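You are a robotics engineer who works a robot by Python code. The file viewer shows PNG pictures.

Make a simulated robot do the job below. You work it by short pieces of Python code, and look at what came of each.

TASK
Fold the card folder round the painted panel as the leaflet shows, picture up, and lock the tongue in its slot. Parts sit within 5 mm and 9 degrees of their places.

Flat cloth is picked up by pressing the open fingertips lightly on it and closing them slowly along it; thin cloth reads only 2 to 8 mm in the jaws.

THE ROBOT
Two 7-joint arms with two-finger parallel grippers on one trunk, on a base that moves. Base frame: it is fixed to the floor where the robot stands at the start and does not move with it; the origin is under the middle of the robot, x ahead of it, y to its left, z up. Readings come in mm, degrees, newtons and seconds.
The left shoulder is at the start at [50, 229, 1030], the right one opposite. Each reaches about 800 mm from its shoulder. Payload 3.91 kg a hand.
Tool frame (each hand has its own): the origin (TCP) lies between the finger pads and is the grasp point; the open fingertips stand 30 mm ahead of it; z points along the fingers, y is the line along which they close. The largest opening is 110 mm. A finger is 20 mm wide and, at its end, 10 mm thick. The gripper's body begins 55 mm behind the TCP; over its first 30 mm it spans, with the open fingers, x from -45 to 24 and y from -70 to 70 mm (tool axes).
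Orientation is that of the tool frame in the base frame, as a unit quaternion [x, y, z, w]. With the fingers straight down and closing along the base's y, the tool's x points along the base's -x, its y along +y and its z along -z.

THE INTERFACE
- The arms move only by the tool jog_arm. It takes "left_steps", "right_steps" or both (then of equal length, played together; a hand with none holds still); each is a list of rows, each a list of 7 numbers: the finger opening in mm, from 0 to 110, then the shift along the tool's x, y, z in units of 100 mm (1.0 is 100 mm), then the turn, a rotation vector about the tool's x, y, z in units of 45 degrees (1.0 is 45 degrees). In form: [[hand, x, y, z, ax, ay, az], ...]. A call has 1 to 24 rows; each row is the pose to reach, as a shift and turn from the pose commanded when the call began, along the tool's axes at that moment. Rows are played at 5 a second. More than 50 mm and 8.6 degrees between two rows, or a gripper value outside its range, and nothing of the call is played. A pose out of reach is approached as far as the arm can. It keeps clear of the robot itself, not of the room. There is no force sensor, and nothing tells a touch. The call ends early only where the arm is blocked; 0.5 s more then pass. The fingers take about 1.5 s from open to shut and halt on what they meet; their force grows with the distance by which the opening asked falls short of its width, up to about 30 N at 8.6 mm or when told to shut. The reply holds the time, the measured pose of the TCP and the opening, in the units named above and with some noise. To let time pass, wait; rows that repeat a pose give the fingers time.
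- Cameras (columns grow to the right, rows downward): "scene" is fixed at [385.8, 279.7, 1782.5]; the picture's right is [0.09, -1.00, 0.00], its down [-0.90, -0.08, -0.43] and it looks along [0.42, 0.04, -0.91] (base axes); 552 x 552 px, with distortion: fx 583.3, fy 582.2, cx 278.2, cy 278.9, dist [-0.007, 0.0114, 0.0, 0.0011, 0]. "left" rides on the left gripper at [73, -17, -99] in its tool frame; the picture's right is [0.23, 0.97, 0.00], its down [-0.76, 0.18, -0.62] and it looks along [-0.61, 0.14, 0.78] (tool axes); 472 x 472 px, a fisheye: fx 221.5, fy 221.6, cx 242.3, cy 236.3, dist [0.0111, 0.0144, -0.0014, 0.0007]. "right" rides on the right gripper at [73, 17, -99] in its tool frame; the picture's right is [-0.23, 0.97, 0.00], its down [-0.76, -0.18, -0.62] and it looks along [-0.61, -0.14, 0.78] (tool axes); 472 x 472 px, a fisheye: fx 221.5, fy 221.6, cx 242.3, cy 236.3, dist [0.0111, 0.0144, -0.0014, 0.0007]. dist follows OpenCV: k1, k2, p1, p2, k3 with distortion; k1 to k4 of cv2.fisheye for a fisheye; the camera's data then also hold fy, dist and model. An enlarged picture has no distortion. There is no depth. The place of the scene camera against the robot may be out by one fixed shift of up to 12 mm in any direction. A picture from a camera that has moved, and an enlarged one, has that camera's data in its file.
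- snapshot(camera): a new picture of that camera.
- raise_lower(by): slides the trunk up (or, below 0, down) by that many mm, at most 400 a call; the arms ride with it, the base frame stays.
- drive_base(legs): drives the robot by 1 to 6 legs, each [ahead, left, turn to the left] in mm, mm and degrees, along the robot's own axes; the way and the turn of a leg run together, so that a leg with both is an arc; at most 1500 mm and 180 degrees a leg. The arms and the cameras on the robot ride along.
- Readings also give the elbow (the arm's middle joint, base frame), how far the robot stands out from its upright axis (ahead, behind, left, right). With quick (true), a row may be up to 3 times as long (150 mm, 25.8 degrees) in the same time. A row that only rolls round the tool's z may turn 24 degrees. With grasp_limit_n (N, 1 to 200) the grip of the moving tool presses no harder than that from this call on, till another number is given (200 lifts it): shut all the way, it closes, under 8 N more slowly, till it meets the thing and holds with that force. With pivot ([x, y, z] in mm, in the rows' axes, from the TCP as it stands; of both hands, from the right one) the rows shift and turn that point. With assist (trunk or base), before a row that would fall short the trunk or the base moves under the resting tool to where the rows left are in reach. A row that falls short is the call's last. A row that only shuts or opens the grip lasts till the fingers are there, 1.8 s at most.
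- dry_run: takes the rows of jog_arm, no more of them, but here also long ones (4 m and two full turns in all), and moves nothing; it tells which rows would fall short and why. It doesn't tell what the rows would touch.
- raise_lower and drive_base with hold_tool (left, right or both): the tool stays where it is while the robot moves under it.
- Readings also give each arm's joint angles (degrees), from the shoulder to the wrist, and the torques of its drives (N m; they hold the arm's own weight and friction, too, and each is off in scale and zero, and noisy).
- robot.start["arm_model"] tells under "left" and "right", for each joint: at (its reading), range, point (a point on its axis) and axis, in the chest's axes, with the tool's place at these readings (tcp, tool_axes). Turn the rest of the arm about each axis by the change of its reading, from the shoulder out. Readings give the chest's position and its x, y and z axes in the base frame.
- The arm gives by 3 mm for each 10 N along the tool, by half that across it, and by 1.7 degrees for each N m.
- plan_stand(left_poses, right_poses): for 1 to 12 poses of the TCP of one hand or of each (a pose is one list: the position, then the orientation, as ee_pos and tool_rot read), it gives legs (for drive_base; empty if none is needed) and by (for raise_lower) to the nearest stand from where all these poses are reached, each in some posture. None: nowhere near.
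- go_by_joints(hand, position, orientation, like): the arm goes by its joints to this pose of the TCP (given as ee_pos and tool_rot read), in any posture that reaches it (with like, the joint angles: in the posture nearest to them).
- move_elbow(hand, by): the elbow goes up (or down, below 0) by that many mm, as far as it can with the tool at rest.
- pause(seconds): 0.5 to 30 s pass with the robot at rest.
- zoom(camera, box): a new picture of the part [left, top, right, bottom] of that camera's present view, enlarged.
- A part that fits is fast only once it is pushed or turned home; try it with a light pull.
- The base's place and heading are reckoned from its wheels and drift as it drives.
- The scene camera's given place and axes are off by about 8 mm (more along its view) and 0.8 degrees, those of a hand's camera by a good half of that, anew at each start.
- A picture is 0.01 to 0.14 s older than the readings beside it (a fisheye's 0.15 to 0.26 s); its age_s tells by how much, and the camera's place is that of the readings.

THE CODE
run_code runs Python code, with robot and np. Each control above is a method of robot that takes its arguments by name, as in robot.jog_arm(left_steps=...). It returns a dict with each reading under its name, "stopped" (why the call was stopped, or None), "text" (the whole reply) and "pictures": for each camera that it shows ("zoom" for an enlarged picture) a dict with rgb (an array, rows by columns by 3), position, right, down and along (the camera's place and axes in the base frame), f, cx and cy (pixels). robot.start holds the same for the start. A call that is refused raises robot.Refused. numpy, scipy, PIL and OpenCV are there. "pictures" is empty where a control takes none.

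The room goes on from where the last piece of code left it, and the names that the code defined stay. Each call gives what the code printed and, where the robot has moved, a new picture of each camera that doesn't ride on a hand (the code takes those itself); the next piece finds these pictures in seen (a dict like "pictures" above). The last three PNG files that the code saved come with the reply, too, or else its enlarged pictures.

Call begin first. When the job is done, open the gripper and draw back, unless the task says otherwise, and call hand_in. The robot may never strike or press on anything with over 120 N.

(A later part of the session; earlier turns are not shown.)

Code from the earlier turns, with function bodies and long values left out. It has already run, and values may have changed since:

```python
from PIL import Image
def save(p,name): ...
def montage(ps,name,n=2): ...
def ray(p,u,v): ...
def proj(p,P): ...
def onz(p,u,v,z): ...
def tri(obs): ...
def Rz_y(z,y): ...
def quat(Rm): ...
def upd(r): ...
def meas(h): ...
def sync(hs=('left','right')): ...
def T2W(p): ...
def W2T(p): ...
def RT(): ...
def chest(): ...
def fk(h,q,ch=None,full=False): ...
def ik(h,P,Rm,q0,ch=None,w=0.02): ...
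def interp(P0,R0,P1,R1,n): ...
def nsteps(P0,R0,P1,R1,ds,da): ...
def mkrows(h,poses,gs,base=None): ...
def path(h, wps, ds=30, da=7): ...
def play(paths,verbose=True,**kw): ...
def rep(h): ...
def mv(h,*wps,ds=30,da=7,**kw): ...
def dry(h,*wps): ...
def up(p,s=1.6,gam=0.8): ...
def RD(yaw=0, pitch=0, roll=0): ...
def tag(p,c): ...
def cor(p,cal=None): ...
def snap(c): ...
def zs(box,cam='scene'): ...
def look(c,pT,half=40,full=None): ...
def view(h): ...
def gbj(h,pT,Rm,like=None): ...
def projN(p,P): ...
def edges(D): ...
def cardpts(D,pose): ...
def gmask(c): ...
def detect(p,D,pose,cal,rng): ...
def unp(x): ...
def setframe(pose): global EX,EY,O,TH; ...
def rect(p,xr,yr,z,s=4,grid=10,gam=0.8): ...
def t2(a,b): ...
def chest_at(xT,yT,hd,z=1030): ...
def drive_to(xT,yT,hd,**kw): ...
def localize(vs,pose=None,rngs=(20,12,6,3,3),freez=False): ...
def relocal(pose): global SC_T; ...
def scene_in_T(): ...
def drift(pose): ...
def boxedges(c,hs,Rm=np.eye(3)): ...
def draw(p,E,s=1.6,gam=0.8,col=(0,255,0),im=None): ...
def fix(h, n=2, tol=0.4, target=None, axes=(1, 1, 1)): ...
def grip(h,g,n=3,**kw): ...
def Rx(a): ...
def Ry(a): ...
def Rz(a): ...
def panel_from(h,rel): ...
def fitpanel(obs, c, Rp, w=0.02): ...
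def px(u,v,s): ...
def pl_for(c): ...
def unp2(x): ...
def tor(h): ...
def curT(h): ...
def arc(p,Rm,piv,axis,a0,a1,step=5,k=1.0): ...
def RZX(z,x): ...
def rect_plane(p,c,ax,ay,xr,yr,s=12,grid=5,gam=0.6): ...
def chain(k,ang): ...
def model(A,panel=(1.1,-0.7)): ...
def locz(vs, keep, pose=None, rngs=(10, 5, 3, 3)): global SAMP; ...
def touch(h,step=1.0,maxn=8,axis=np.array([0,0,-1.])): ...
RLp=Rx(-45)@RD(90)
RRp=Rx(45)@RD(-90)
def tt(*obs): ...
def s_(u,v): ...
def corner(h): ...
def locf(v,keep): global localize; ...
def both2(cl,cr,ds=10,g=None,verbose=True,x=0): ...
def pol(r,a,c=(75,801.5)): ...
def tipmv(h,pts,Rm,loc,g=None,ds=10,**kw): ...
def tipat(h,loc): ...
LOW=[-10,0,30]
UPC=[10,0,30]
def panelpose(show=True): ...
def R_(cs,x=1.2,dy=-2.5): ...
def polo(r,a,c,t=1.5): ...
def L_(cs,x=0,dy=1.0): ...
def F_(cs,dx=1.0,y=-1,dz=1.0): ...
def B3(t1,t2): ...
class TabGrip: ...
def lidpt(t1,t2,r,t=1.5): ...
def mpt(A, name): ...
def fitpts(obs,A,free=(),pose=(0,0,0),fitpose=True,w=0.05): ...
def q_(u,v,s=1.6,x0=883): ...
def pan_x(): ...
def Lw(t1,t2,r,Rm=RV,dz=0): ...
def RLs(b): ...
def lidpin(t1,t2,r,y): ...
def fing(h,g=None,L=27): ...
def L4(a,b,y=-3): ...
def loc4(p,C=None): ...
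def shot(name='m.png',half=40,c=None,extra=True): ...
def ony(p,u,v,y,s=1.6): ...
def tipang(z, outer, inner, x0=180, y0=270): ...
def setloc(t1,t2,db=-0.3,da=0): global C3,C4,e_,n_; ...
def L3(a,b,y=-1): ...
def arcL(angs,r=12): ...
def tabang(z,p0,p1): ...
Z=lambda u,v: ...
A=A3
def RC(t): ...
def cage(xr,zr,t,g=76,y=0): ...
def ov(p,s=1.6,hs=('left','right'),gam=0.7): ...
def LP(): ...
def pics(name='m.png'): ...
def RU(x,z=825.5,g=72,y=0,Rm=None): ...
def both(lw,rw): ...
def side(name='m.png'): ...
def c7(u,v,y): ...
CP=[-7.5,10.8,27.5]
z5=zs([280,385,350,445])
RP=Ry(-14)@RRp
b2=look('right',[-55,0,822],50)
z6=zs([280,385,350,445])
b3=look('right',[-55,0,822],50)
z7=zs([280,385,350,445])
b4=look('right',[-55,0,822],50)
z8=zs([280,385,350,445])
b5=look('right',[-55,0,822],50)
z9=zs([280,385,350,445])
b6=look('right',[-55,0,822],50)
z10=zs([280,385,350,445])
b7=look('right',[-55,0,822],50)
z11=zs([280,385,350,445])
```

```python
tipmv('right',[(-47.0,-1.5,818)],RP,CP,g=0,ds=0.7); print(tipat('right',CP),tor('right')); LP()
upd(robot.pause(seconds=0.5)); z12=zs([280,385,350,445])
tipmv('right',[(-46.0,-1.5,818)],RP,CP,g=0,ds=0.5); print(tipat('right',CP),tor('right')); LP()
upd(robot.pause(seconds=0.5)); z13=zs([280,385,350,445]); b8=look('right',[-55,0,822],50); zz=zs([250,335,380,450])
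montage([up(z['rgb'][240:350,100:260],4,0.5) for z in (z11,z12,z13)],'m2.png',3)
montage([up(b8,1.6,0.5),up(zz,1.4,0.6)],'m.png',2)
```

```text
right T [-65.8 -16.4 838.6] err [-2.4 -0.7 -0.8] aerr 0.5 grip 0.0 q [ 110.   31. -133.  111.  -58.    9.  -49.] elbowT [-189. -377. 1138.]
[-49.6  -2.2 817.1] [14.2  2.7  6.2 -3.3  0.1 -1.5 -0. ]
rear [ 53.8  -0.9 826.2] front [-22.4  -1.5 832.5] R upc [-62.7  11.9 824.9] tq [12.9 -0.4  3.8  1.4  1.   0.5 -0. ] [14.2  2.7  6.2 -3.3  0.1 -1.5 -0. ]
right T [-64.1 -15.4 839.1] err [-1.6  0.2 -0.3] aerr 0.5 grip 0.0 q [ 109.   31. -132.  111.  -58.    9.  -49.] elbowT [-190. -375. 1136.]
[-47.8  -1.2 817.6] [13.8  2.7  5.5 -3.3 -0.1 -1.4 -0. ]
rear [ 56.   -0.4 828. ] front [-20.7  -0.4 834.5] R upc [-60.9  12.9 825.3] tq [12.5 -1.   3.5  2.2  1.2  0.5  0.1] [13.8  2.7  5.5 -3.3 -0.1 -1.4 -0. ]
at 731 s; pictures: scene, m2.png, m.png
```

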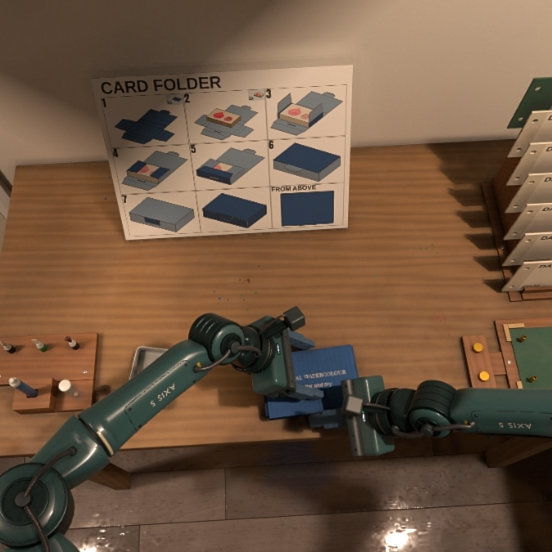

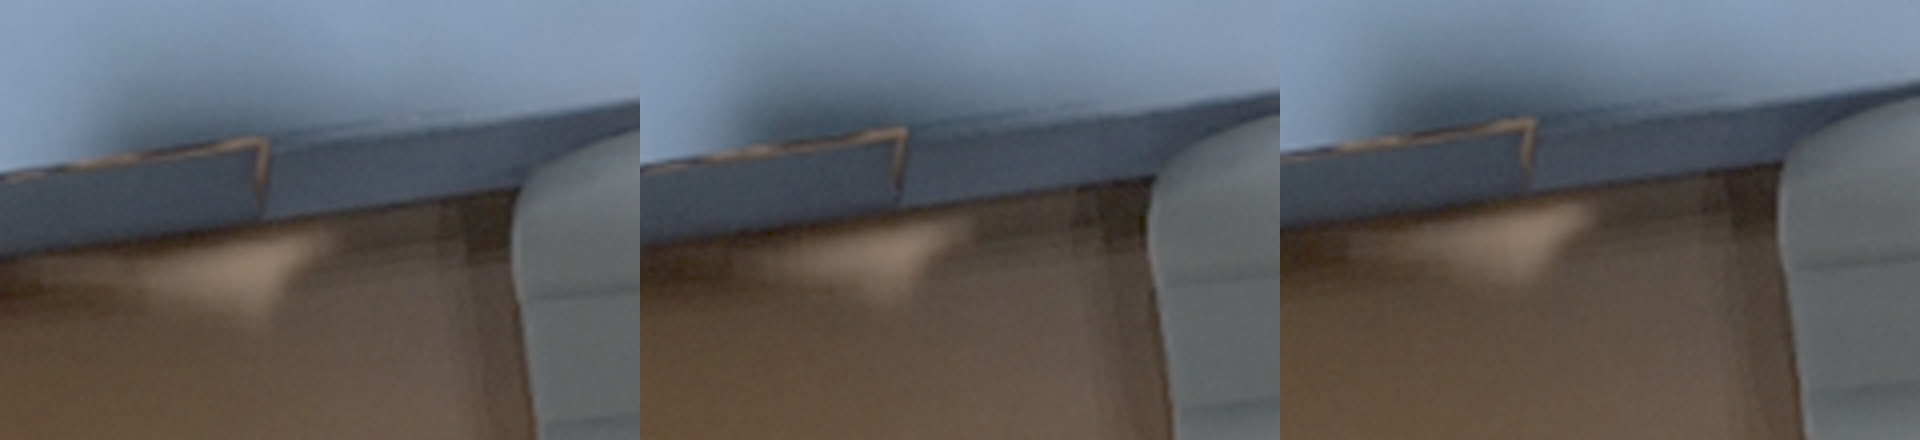

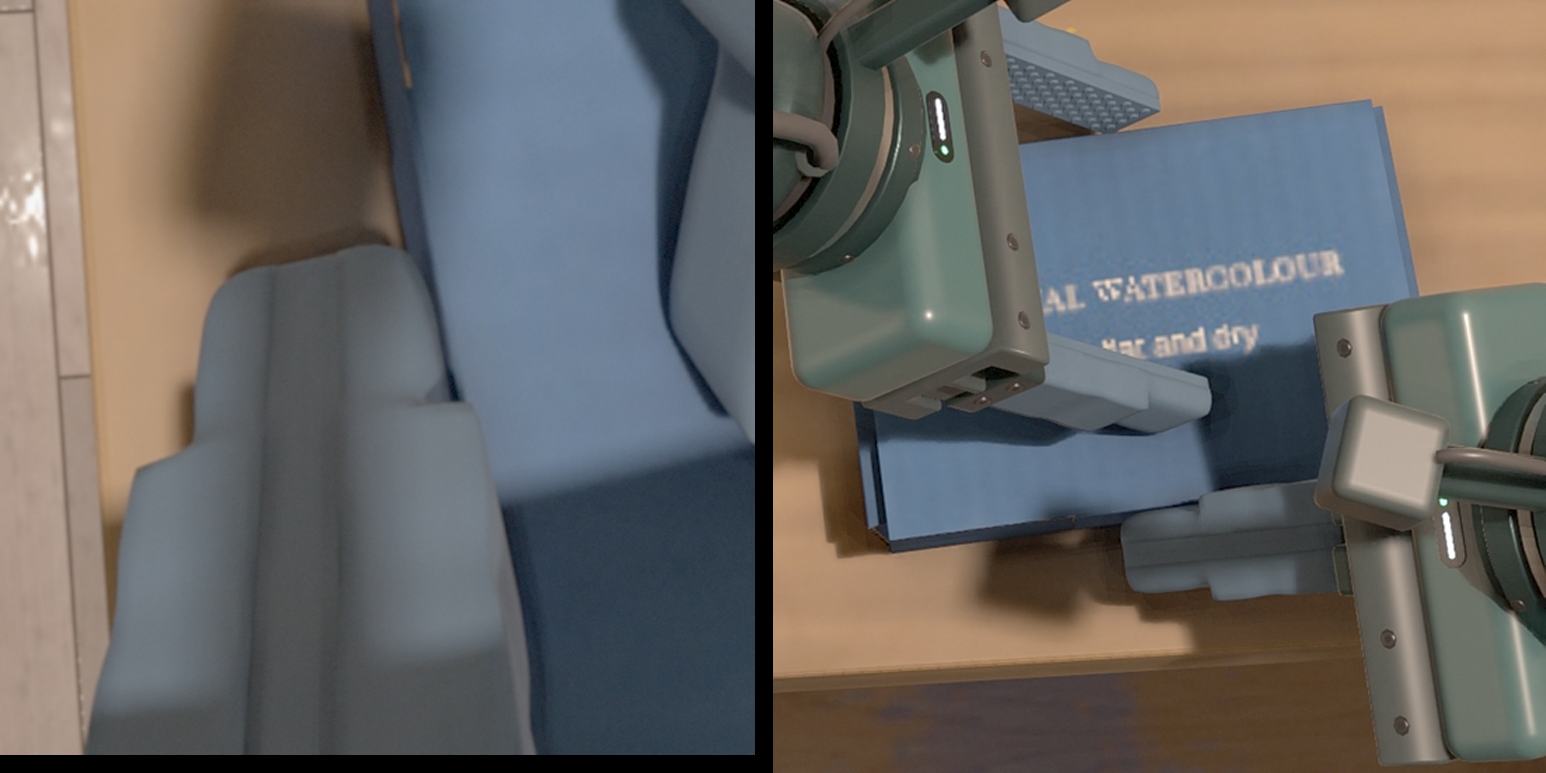

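```python
tipmv('right',[(-47.5,-1.5,818)],RP,CP,g=0,ds=0.8)
mv('left',cage(53.5,826,6.5),cage(54,826,9),cage(54.5,826,12),ds=1.5,da=0.8); LP()
upd(robot.pause(seconds=0.5)); z14=zs([280,385,350,445])
tipmv('right',[(-49,-1.5,818),(-50.5,-1.5,818),(-52,-1.5,818.5),(-54,-1.5,818.5),(-60,-1.5,819)],RP,CP,g=0,ds=0.8); LP()
upd(robot.pause(seconds=1.5)); z15=zs([280,385,350,445]); b9=look('right',[-55,0,822],50); zz=zs([250,335,380,450])
montage([up(z['rgb'][220:330,100:260],4,0.5) for z in (z13,z14,z15)],'m2.png',3)
montage([up(b9,1.6,0.5),up(zz,1.4,0.6)],'m.png',2)
```

```text
right T [-64.2 -15.4 839. ] err [-0.2  0.2 -0.4] aerr 0.5 grip 0.0 q [ 109.   31. -133.  111.  -58.    9.  -49.] elbowT [-193. -374. 1143.]
left T [ 24.9  12.4 863.3] err [1.4 0.8 0.6] aerr 0.5 grip 76.3 q [  91.   24. -102.   72.  -46.   59.  -53.] elbowT [-157.  339. 1061.]
rear [ 56.3   1.1 826.7] front [-18.4   0.7 842.2] R upc [-60.2  12.5 824.3] tq [14.6 -0.5  4.1  0.7  1.2  0.2  0. ] [13.9  1.   5.2 -1.5  0.1 -1.1  0.1]
right T [-76.5 -14.4 839.2] err [-0.1  1.3 -1.2] aerr 0.2 grip 0.0 q [ 113.   30. -136.  114.  -58.    5.  -46.] elbowT [-192. -370. 1156.]
rear [ 55.7   1.1 826.9] front [-18.8   0.7 842.2] R upc [-73.2  14.  825.5] tq [14.7  0.3  4.3  0.1  0.7 -0.2 -0.1] [13.   0.5  4.6 -0.4  0.1 -0.8  0.1]
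at 740 s; pictures: scene, m2.png, m.png
```

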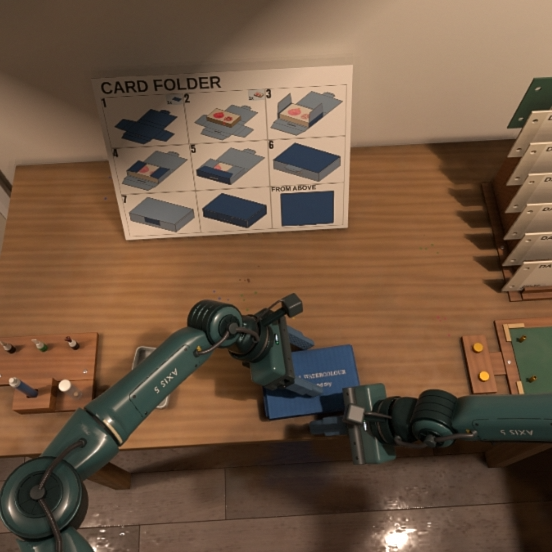

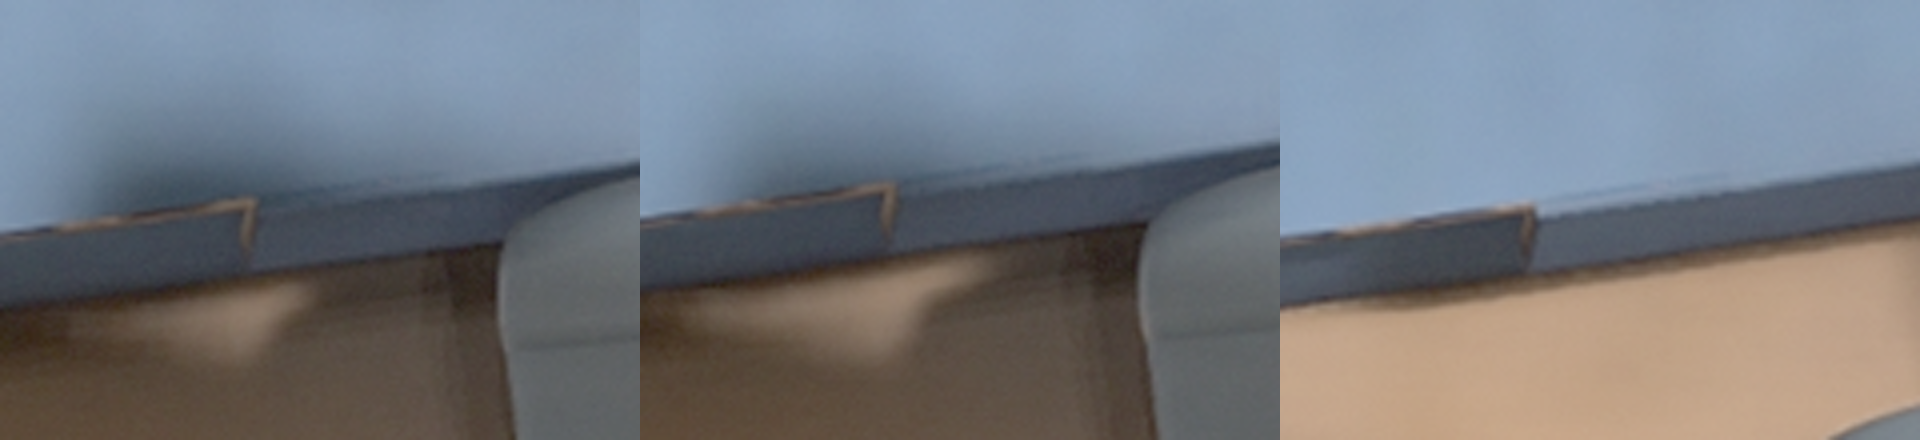

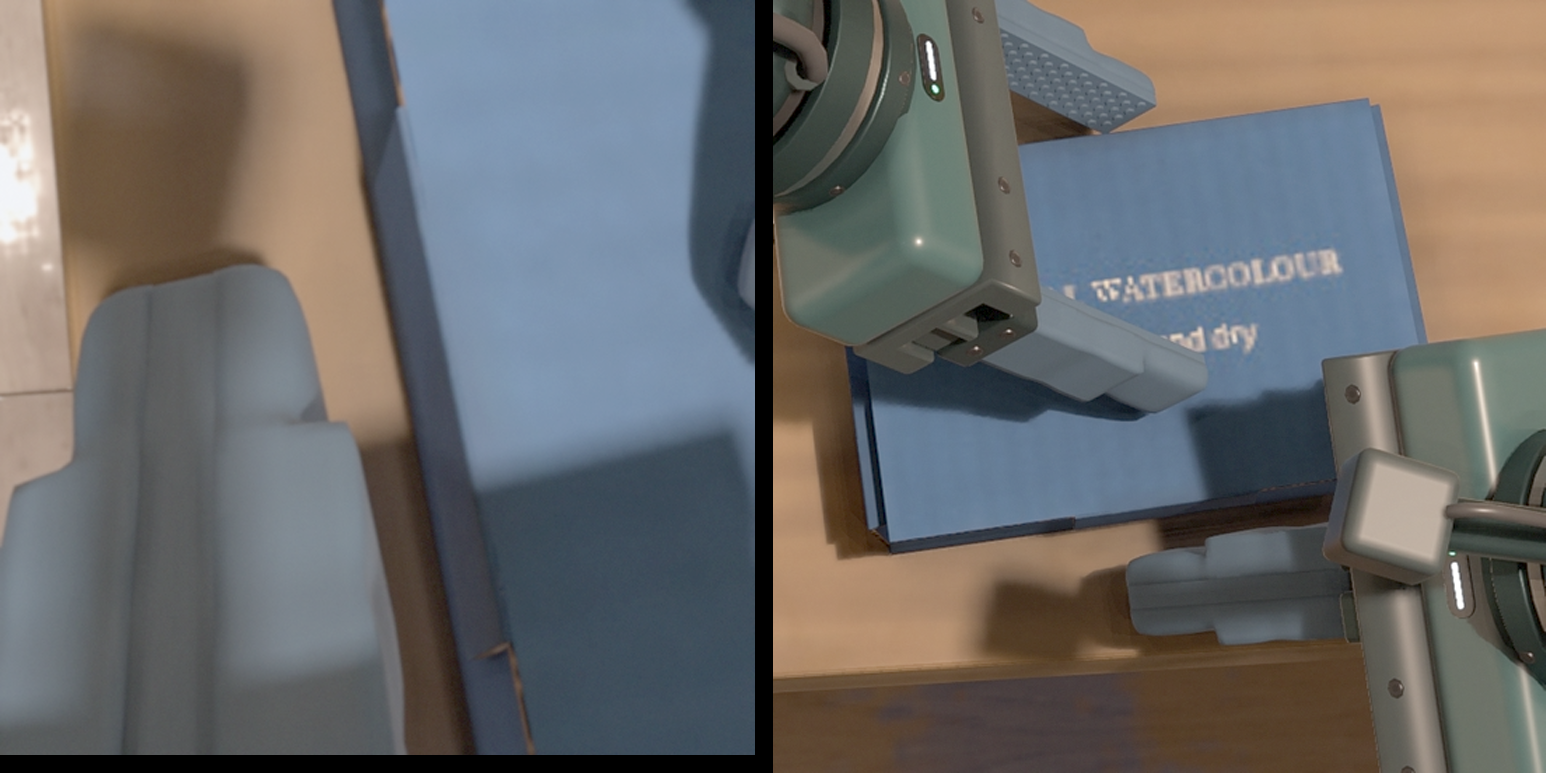

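```python
mv('left',cage(62,829,12),cage(66,870,10),ds=8)
mv('right',((-95,-30,865),RP,0),((-70,-120,900),RRp,0),((0,-150,890),RRp,0),ds=20)
mv('left',((25,90,920),RLp,40),((0,150,890),RLp,0),ds=20)
pl=view('left'); pr=snap('right'); zz=zs([250,335,380,450])
A={'L':[80,98],'R':[80,98],'F':[90,88],'B':[90,89,90,90]}
montage([ov(pl,hs=()),ov(pr,hs=()),ov(zz,1.4,hs=())],'m.png',2)
Image.fromarray(up(zz,2.5,0.6)).save('m2.png')
```

```text
left T [ 34.4  10.1 905. ] err [ 0.7 -1.5 -0.6] aerr 0.4 grip 76.0 q [  94.   24. -100.   71.  -46.   63.  -51.] elbowT [-159.  336. 1083.]
right T [   0.8 -149.3  890.2] err [0.8 0.7 0.2] aerr 0.1 grip 0.0 q [ 103.   48. -116.   90.  -36.   52.  -73.] elbowT [-240. -448. 1103.]
left T [  1.1 149.9 889.1] err [ 1.1 -0.1 -0.9] aerr 0.2 grip 0.1 q [ 90.  52. -97.  91. -50.  57. -65.] elbowT [-243.  458. 1060.]
at 747 s; pictures: scene, m.png, m2.png
```

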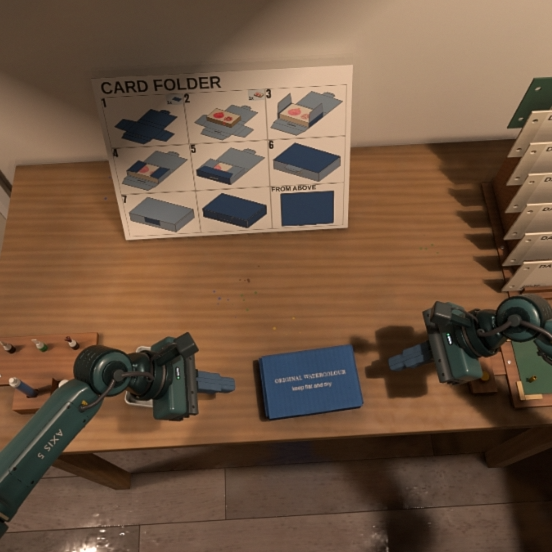

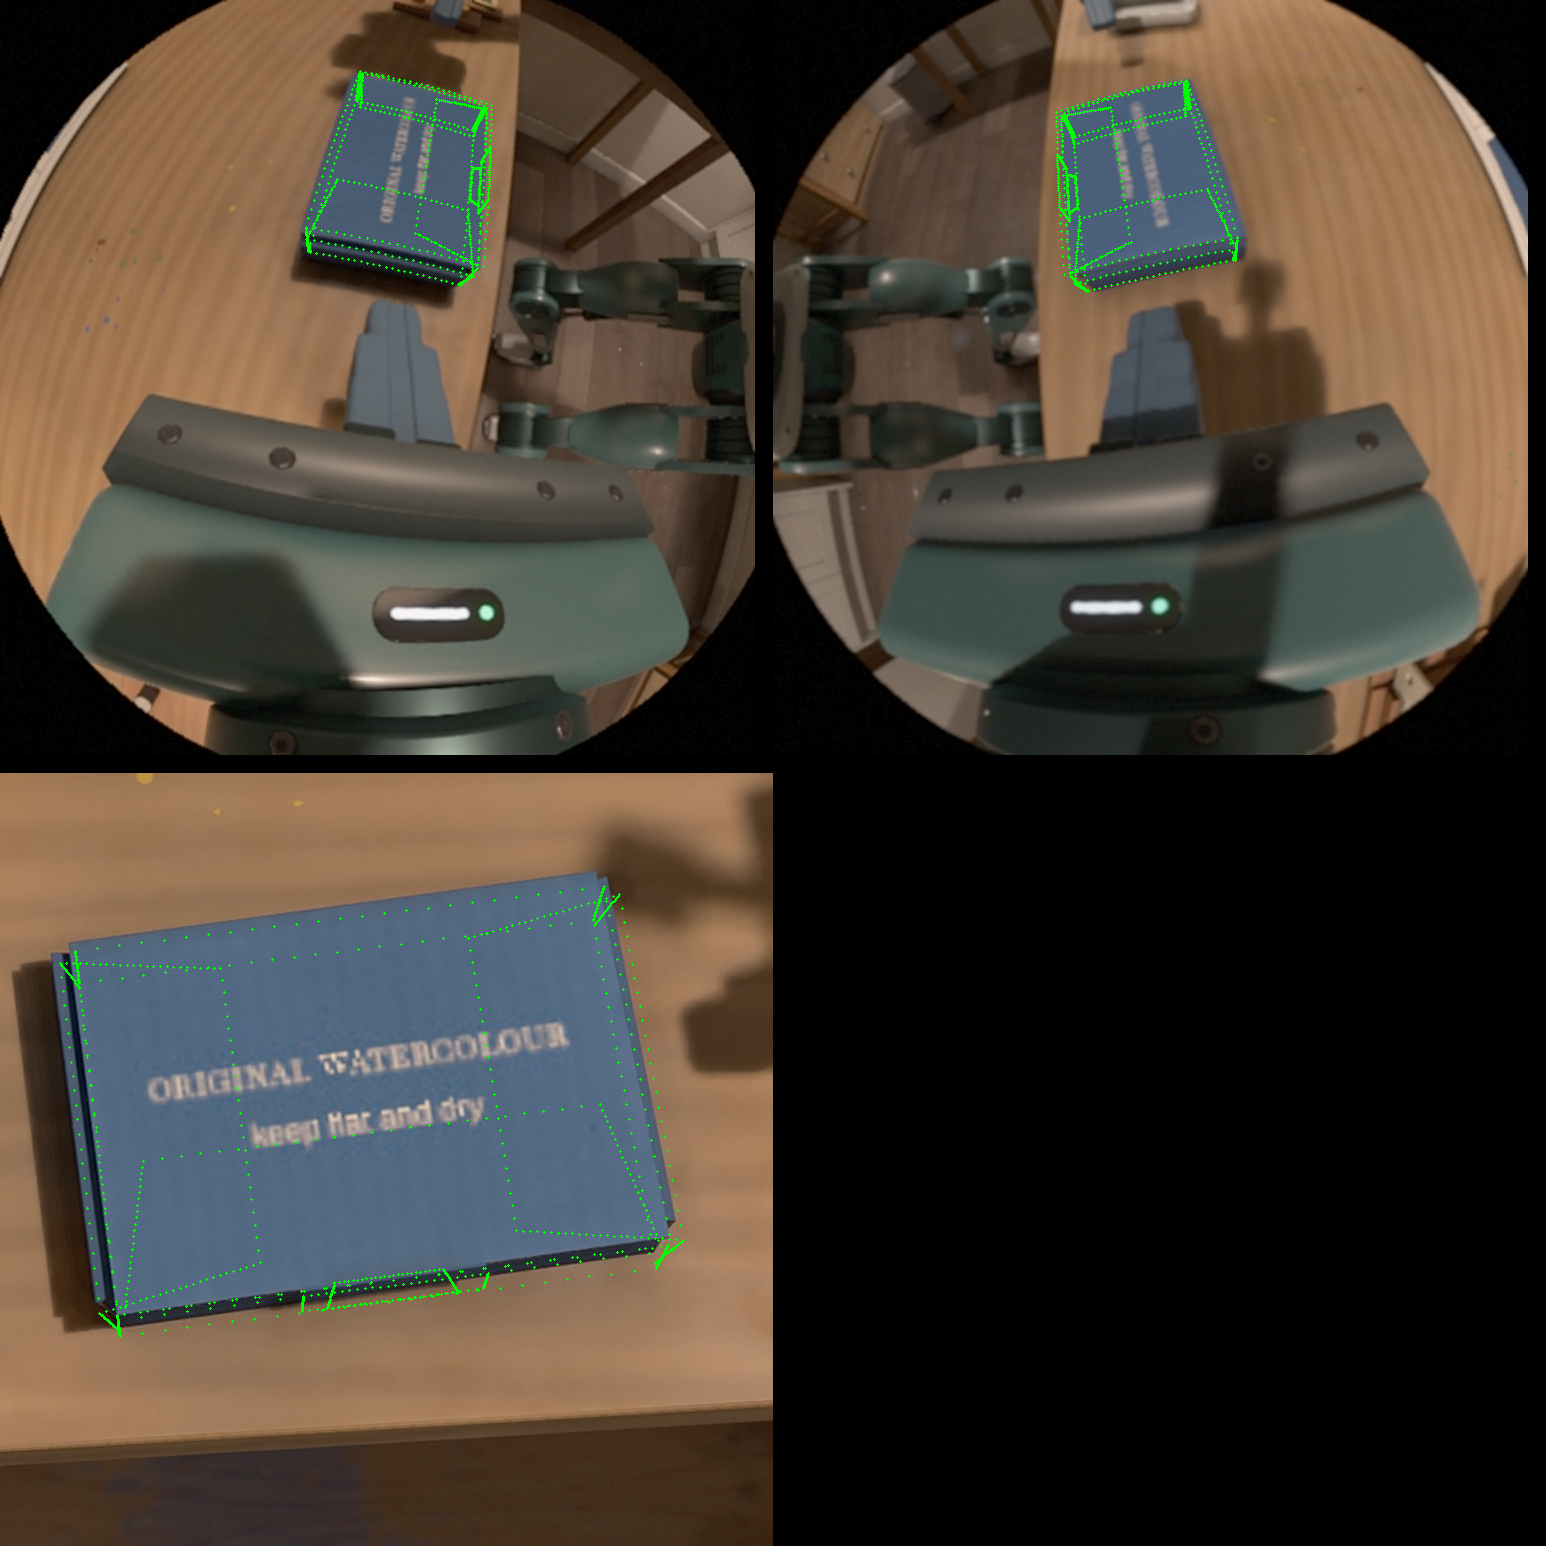

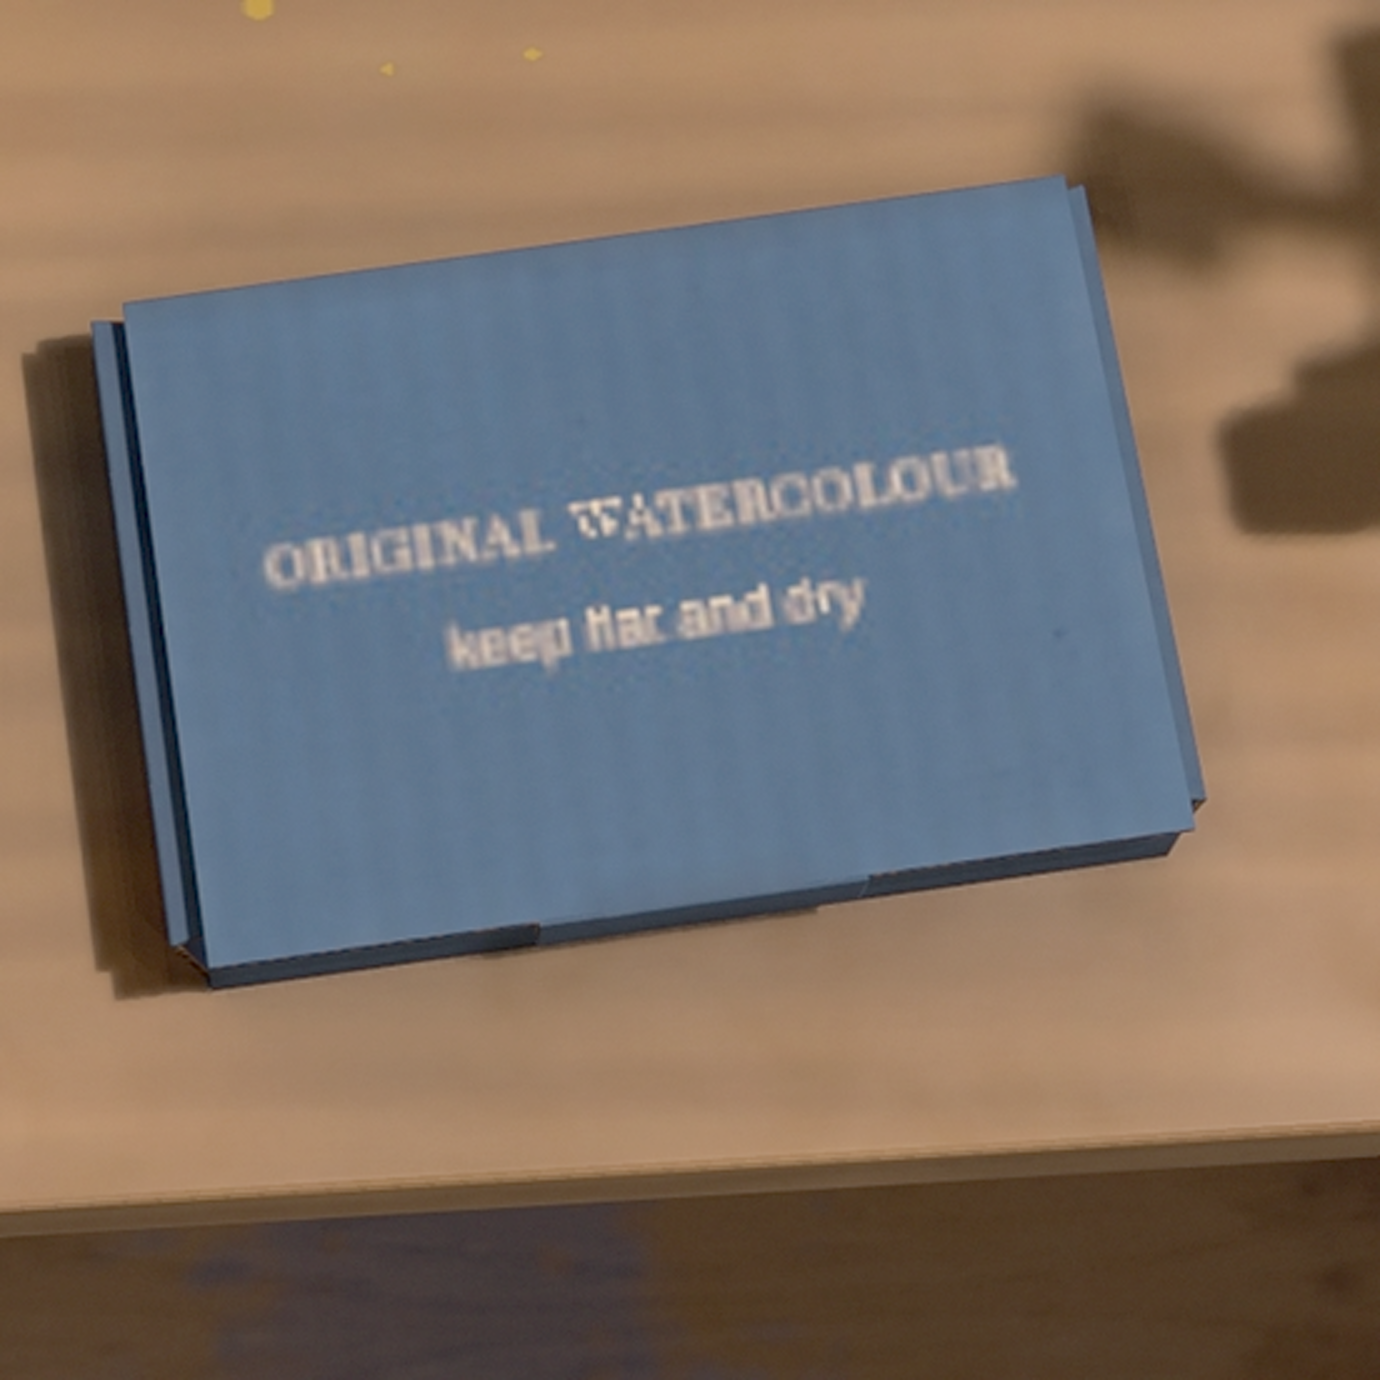

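```python
Z=lambda u,v: px(u,v,2.5)
ob=[(zz,('B',0,1),)+Z(124,306),(zz,('B',0,2),)+Z(1063,179),(zz,('B',1,1),)+Z(208,967),(zz,('B',1,2),)+Z(1194,830),
    (zz,('F',0,3),)+Z(213,988),(zz,('F',0,0),)+Z(1167,851),
    (zz,('L',0,2),)+Z(94,322),(zz,('L',0,1),)+Z(175,947),(zz,('R',0,1),)+Z(1082,187),(zz,('R',0,2),)+Z(1203,799)]
pose,A3=fitpts(ob,A,free=[('B',0),('L',0),('R',0)])
setframe(pose); A=A3; A['B'][1]=179-A['B'][0]
def SW(y,z=824):
    return {'left':(np.array([0,y,z])-RLp@np.array(UPC,float),RLp,0),'right':(np.array([0,-y,z])-RRp@np.array(UPC,float),RRp,0)}
print(RLp@np.array(UPC),RLp@np.array(LOW))
play({h:path(h,[SW(105,845)[h],SW(86)[h]],10) for h in ('left','right')})
print(tipat('left',UPC),tipat('right',UPC))
def sp(name='m.png'):
    upd(robot.pause(seconds=0.5)); a=look('left',[0,75,820],75); b=look('right',[0,-75,820],75); zz=zs([240,335,390,450])
    montage([ov(a,hs=('left',),gam=0.55),ov(b,hs=('right',),gam=0.55),ov(zz,1.4),up(zz,1.4,0.6)],name,2); return a,b,zz
w0=sp()
```

```text
res [-0.2, 0.3, 0.5, -0.3, 0.8, 0.3, -0.6, -0.6, -0.3, -0.7, -0.5, -0.0, 0.2, 0.4, -0.1, -0.3, -0.3, 0.3, 0.4, 0.6]
pose [4.05, 0.72, 0.88] {'L': [79.5, 98.0], 'R': [83.4, 98.0], 'F': [90, 88], 'B': [91.8, 89.0, 90.0, 90.0]}
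[ -0.  -28.3 -14.1] [  0.  -14.1 -28.3]
left T [  1.8 114.3 837.5] err [ 1.8 -0.  -0.6] aerr 0.2 grip 0.1 q [ 84.  46. -98.  89. -53.  50. -64.] elbowT [-220.  440. 1035.]
right T [   0.2 -114.5  838.8] err [ 0.2 -0.2  0.7] aerr 0.2 grip 0.0 q [  95.   42. -115.   87.  -37.   46.  -75.] elbowT [-219. -421. 1080.]
[  1.8  86.  823.4] [  0.1 -86.2 824.7]
at 749 s; pictures: scene, m.png
```

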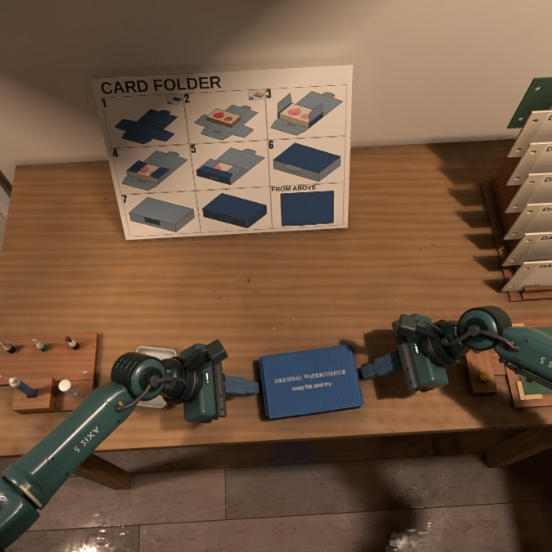

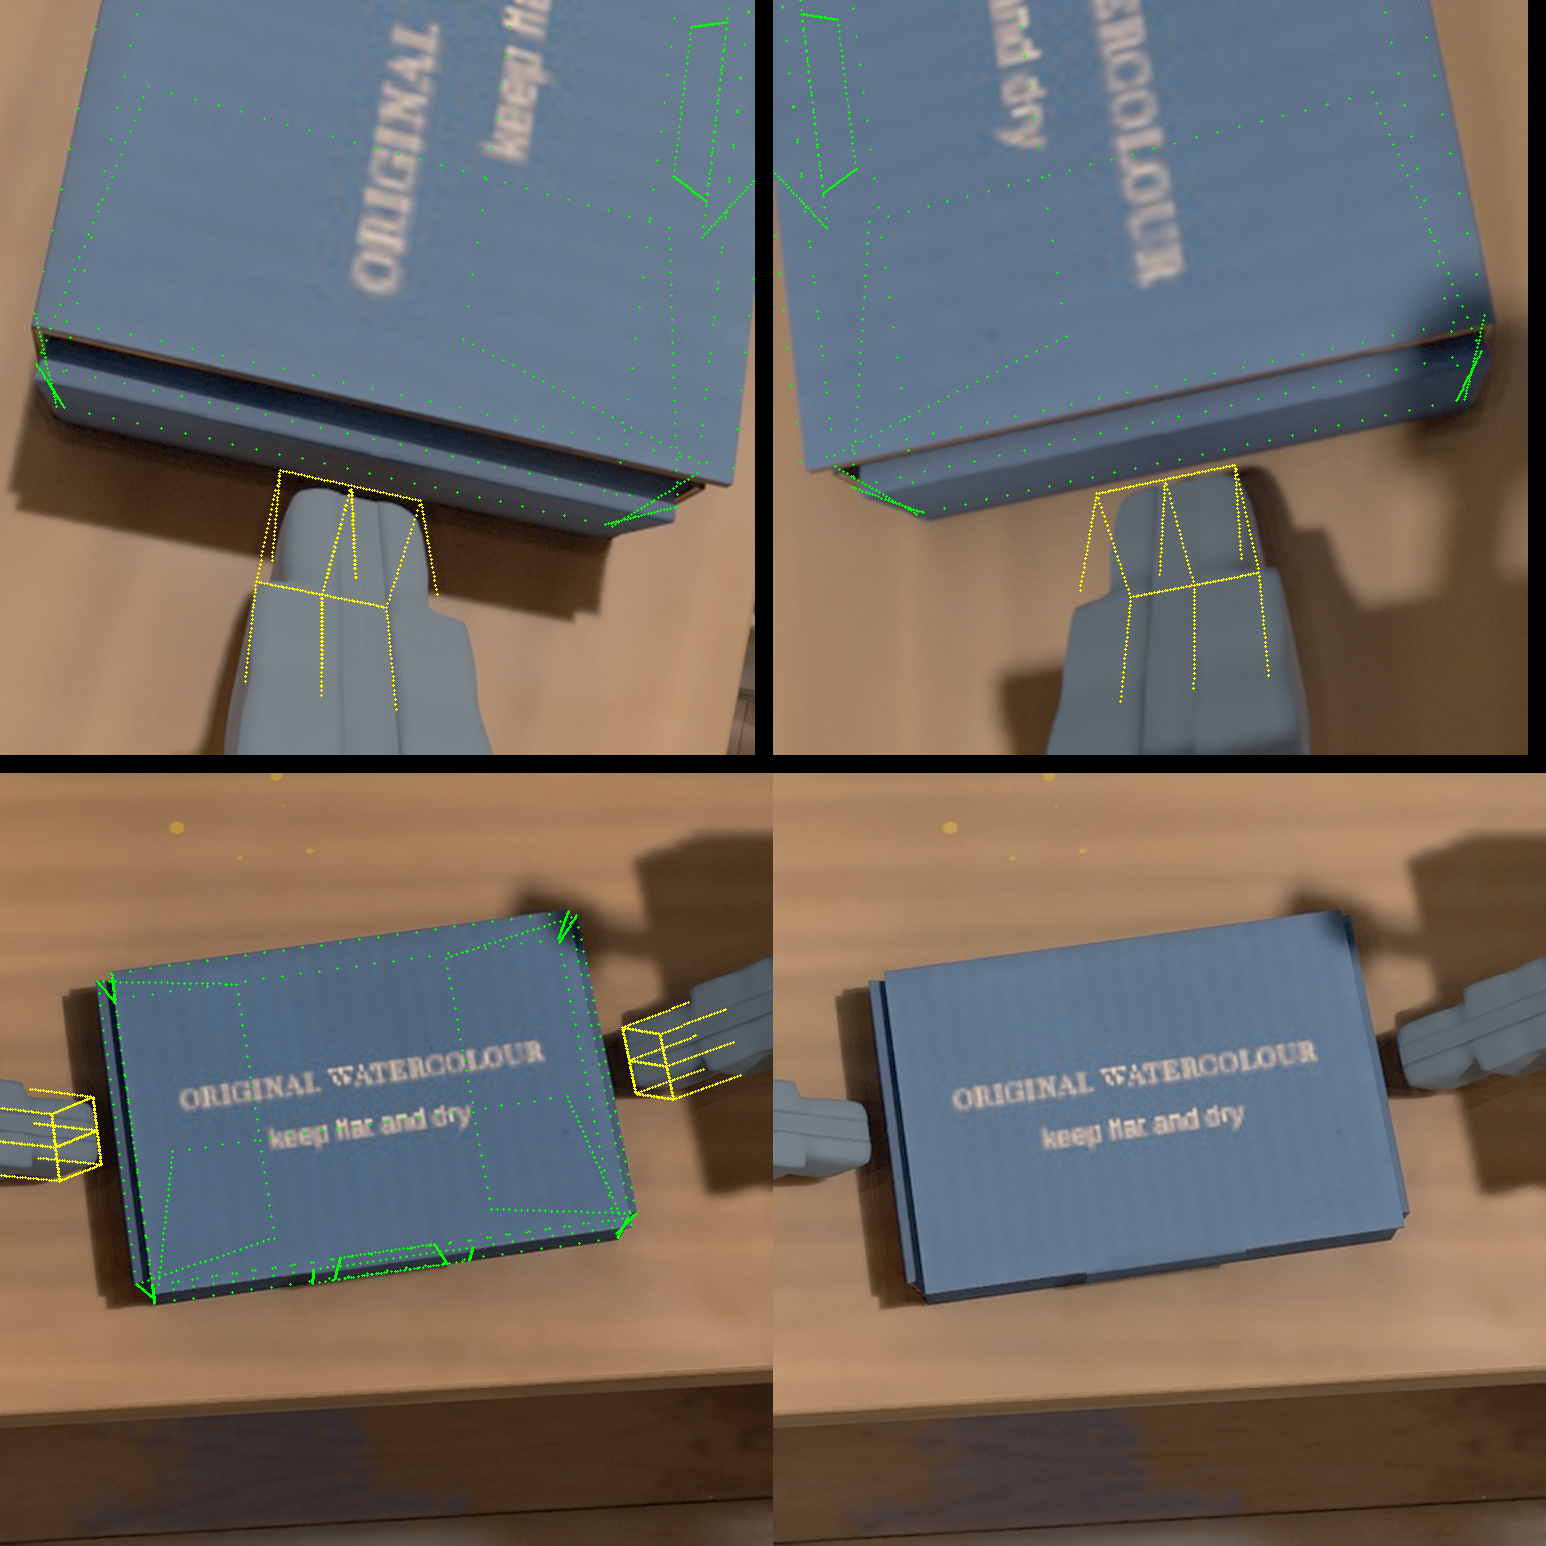

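```python
play({h:path(h,[SW(80)[h],SW(77)[h],SW(74.3)[h]],1.2) for h in ('left','right')})
print(tipat('left',UPC),tipat('right',UPC),tor('left'),tor('right'))
A['L']=[92,86];A['R']=[92,86]
w1=sp()
```

```text
left T [  0.3 103.  837.5] err [ 0.3  0.5 -0.6] aerr 0.3 grip 0.1 q [ 84.  45. -98.  89. -54.  49. -63.] elbowT [-214.  434. 1038.]
right T [   0.9 -102.6  837.8] err [ 0.9  0.  -0.3] aerr 0.1 grip 0.0 q [  95.   41. -115.   87.  -38.   45.  -74.] elbowT [-217. -413. 1077.]
[  0.3  74.8 823.3] [  0.9 -74.3 823.7] [13.1  0.   4.8  1.2  0.8 -0.3 -0.1] [14.9  0.   6.   0.   0.7 -0.4  0.1]
at 752 s; pictures: scene, m.png
```

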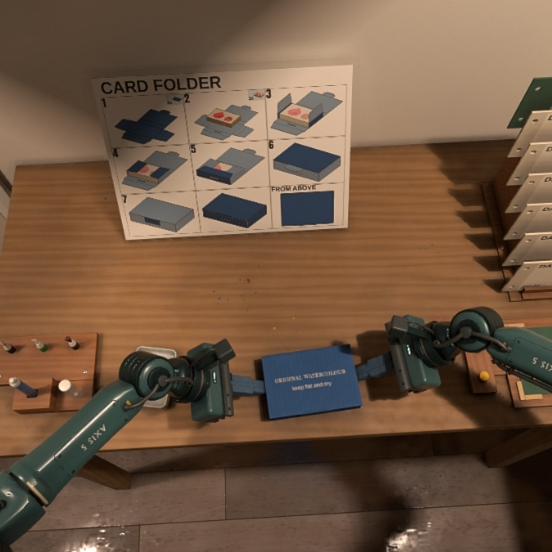

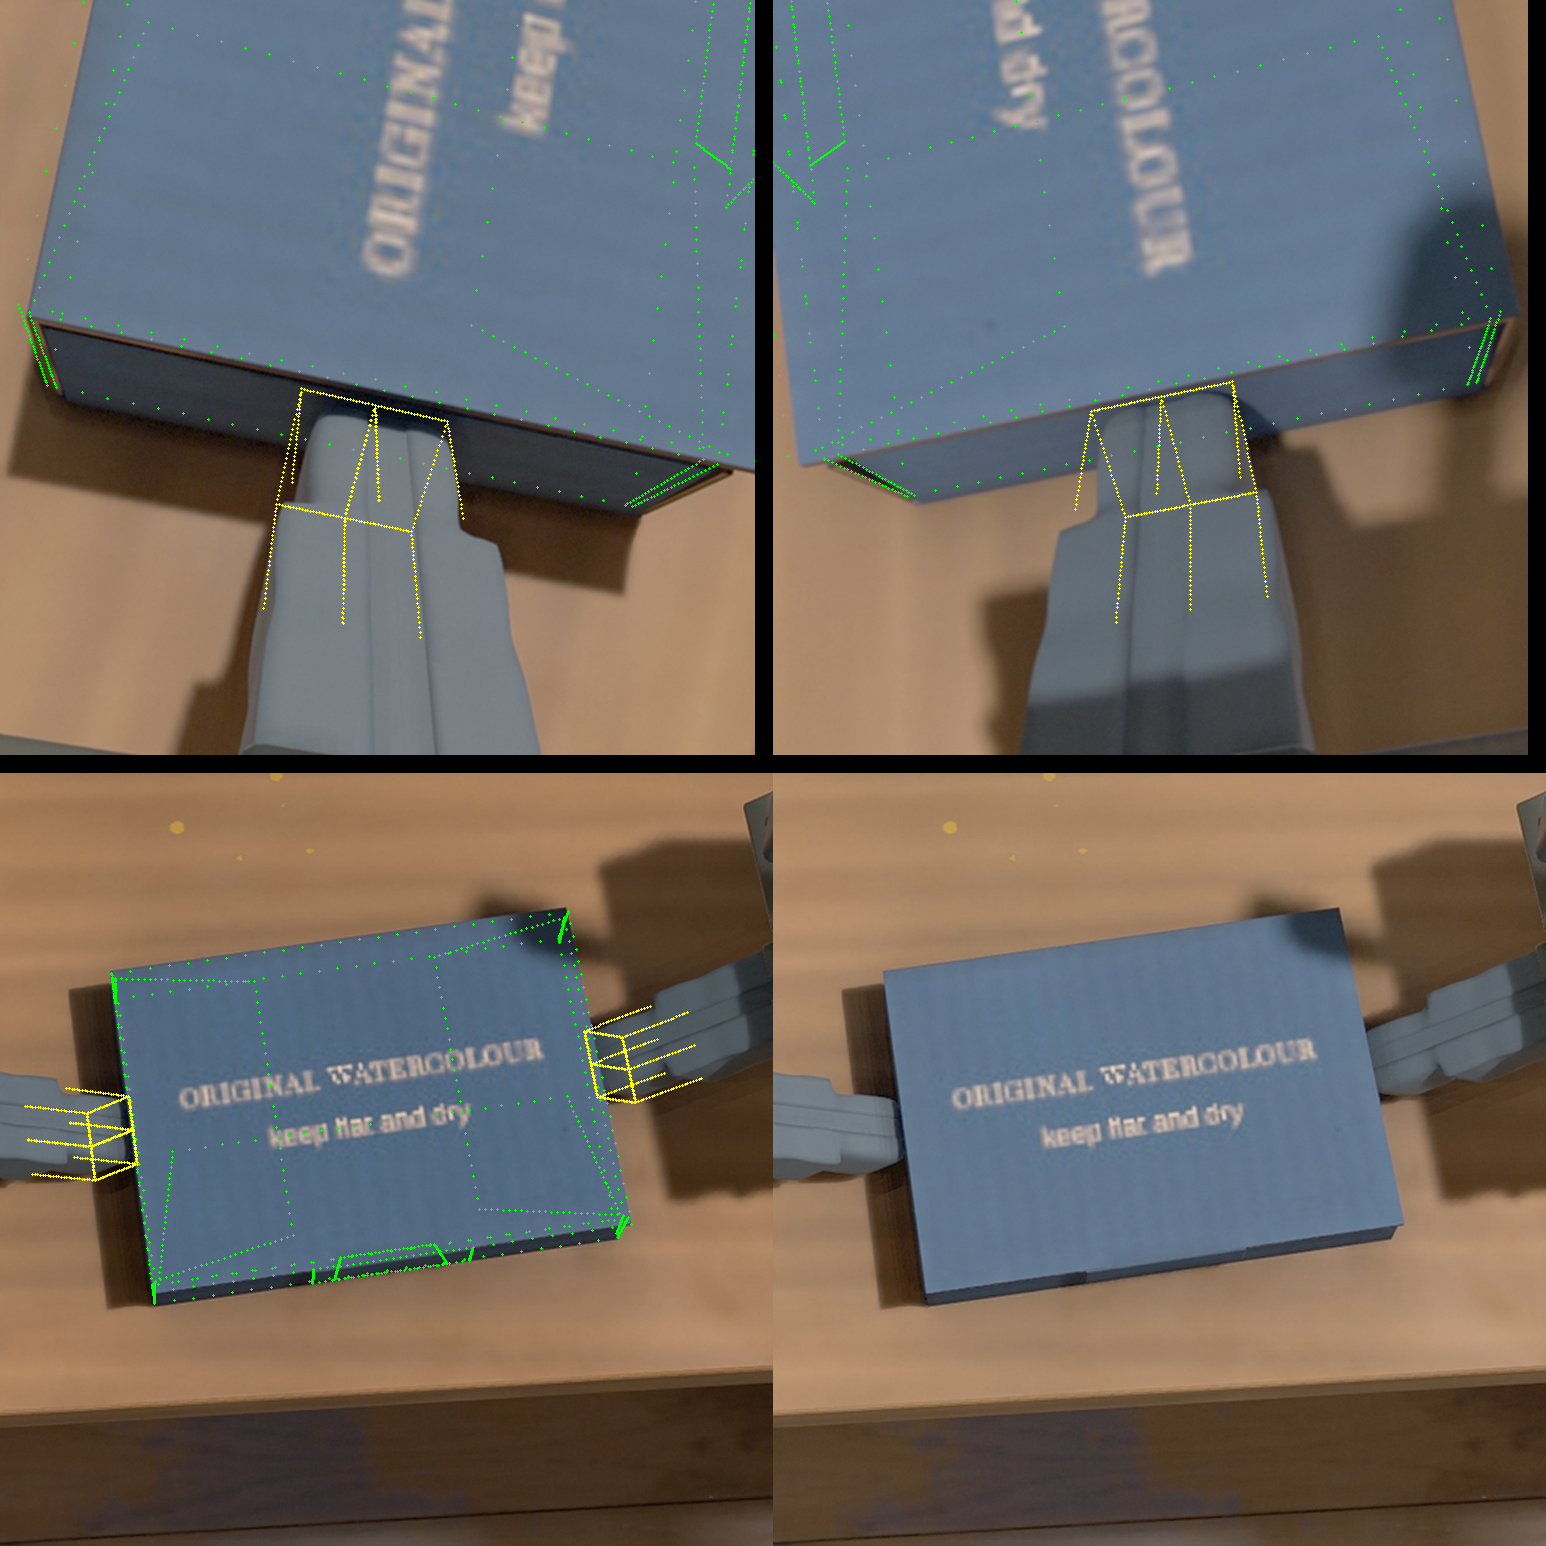

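```python
play({h:path(h,[SW(77)[h],SW(81)[h]],0.8)+[ ] for h in ('left','right')})
play({h:path(h,[SW(92,826)[h]],4) for h in ('left','right')})
upd(robot.pause(seconds=5))
A['L']=[86,92];A['R']=[86,92]
w2=sp(); zz=zs([250,335,380,450]); Image.fromarray(up(zz,2.5,0.6)).save('m2.png')
```

```text
left T [  0.6 109.5 837.4] err [ 0.6  0.3 -0.7] aerr 0.4 grip 0.1 q [ 84.  45. -98.  89. -54.  50. -64.] elbowT [-216.  442. 1039.]
right T [  -0.1 -109.3  838.4] err [-0.1 -0.   0.3] aerr 0.1 grip 0.0 q [  95.   42. -115.   87.  -38.   46.  -75.] elbowT [-222. -414. 1081.]
left T [  1.3 119.8 839.3] err [ 1.3 -0.5 -0.8] aerr 0.4 grip 0.1 q [ 84.  47. -98.  89. -53.  51. -65.] elbowT [-224.  445. 1040.]
right T [  -0.9 -121.9  838.4] err [-0.9 -1.7 -1.7] aerr 0.1 grip 0.0 q [  95.   43. -114.   87.  -38.   47.  -76.] elbowT [-225. -423. 1075.]
at 761 s; pictures: scene, m.png, m2.png
```

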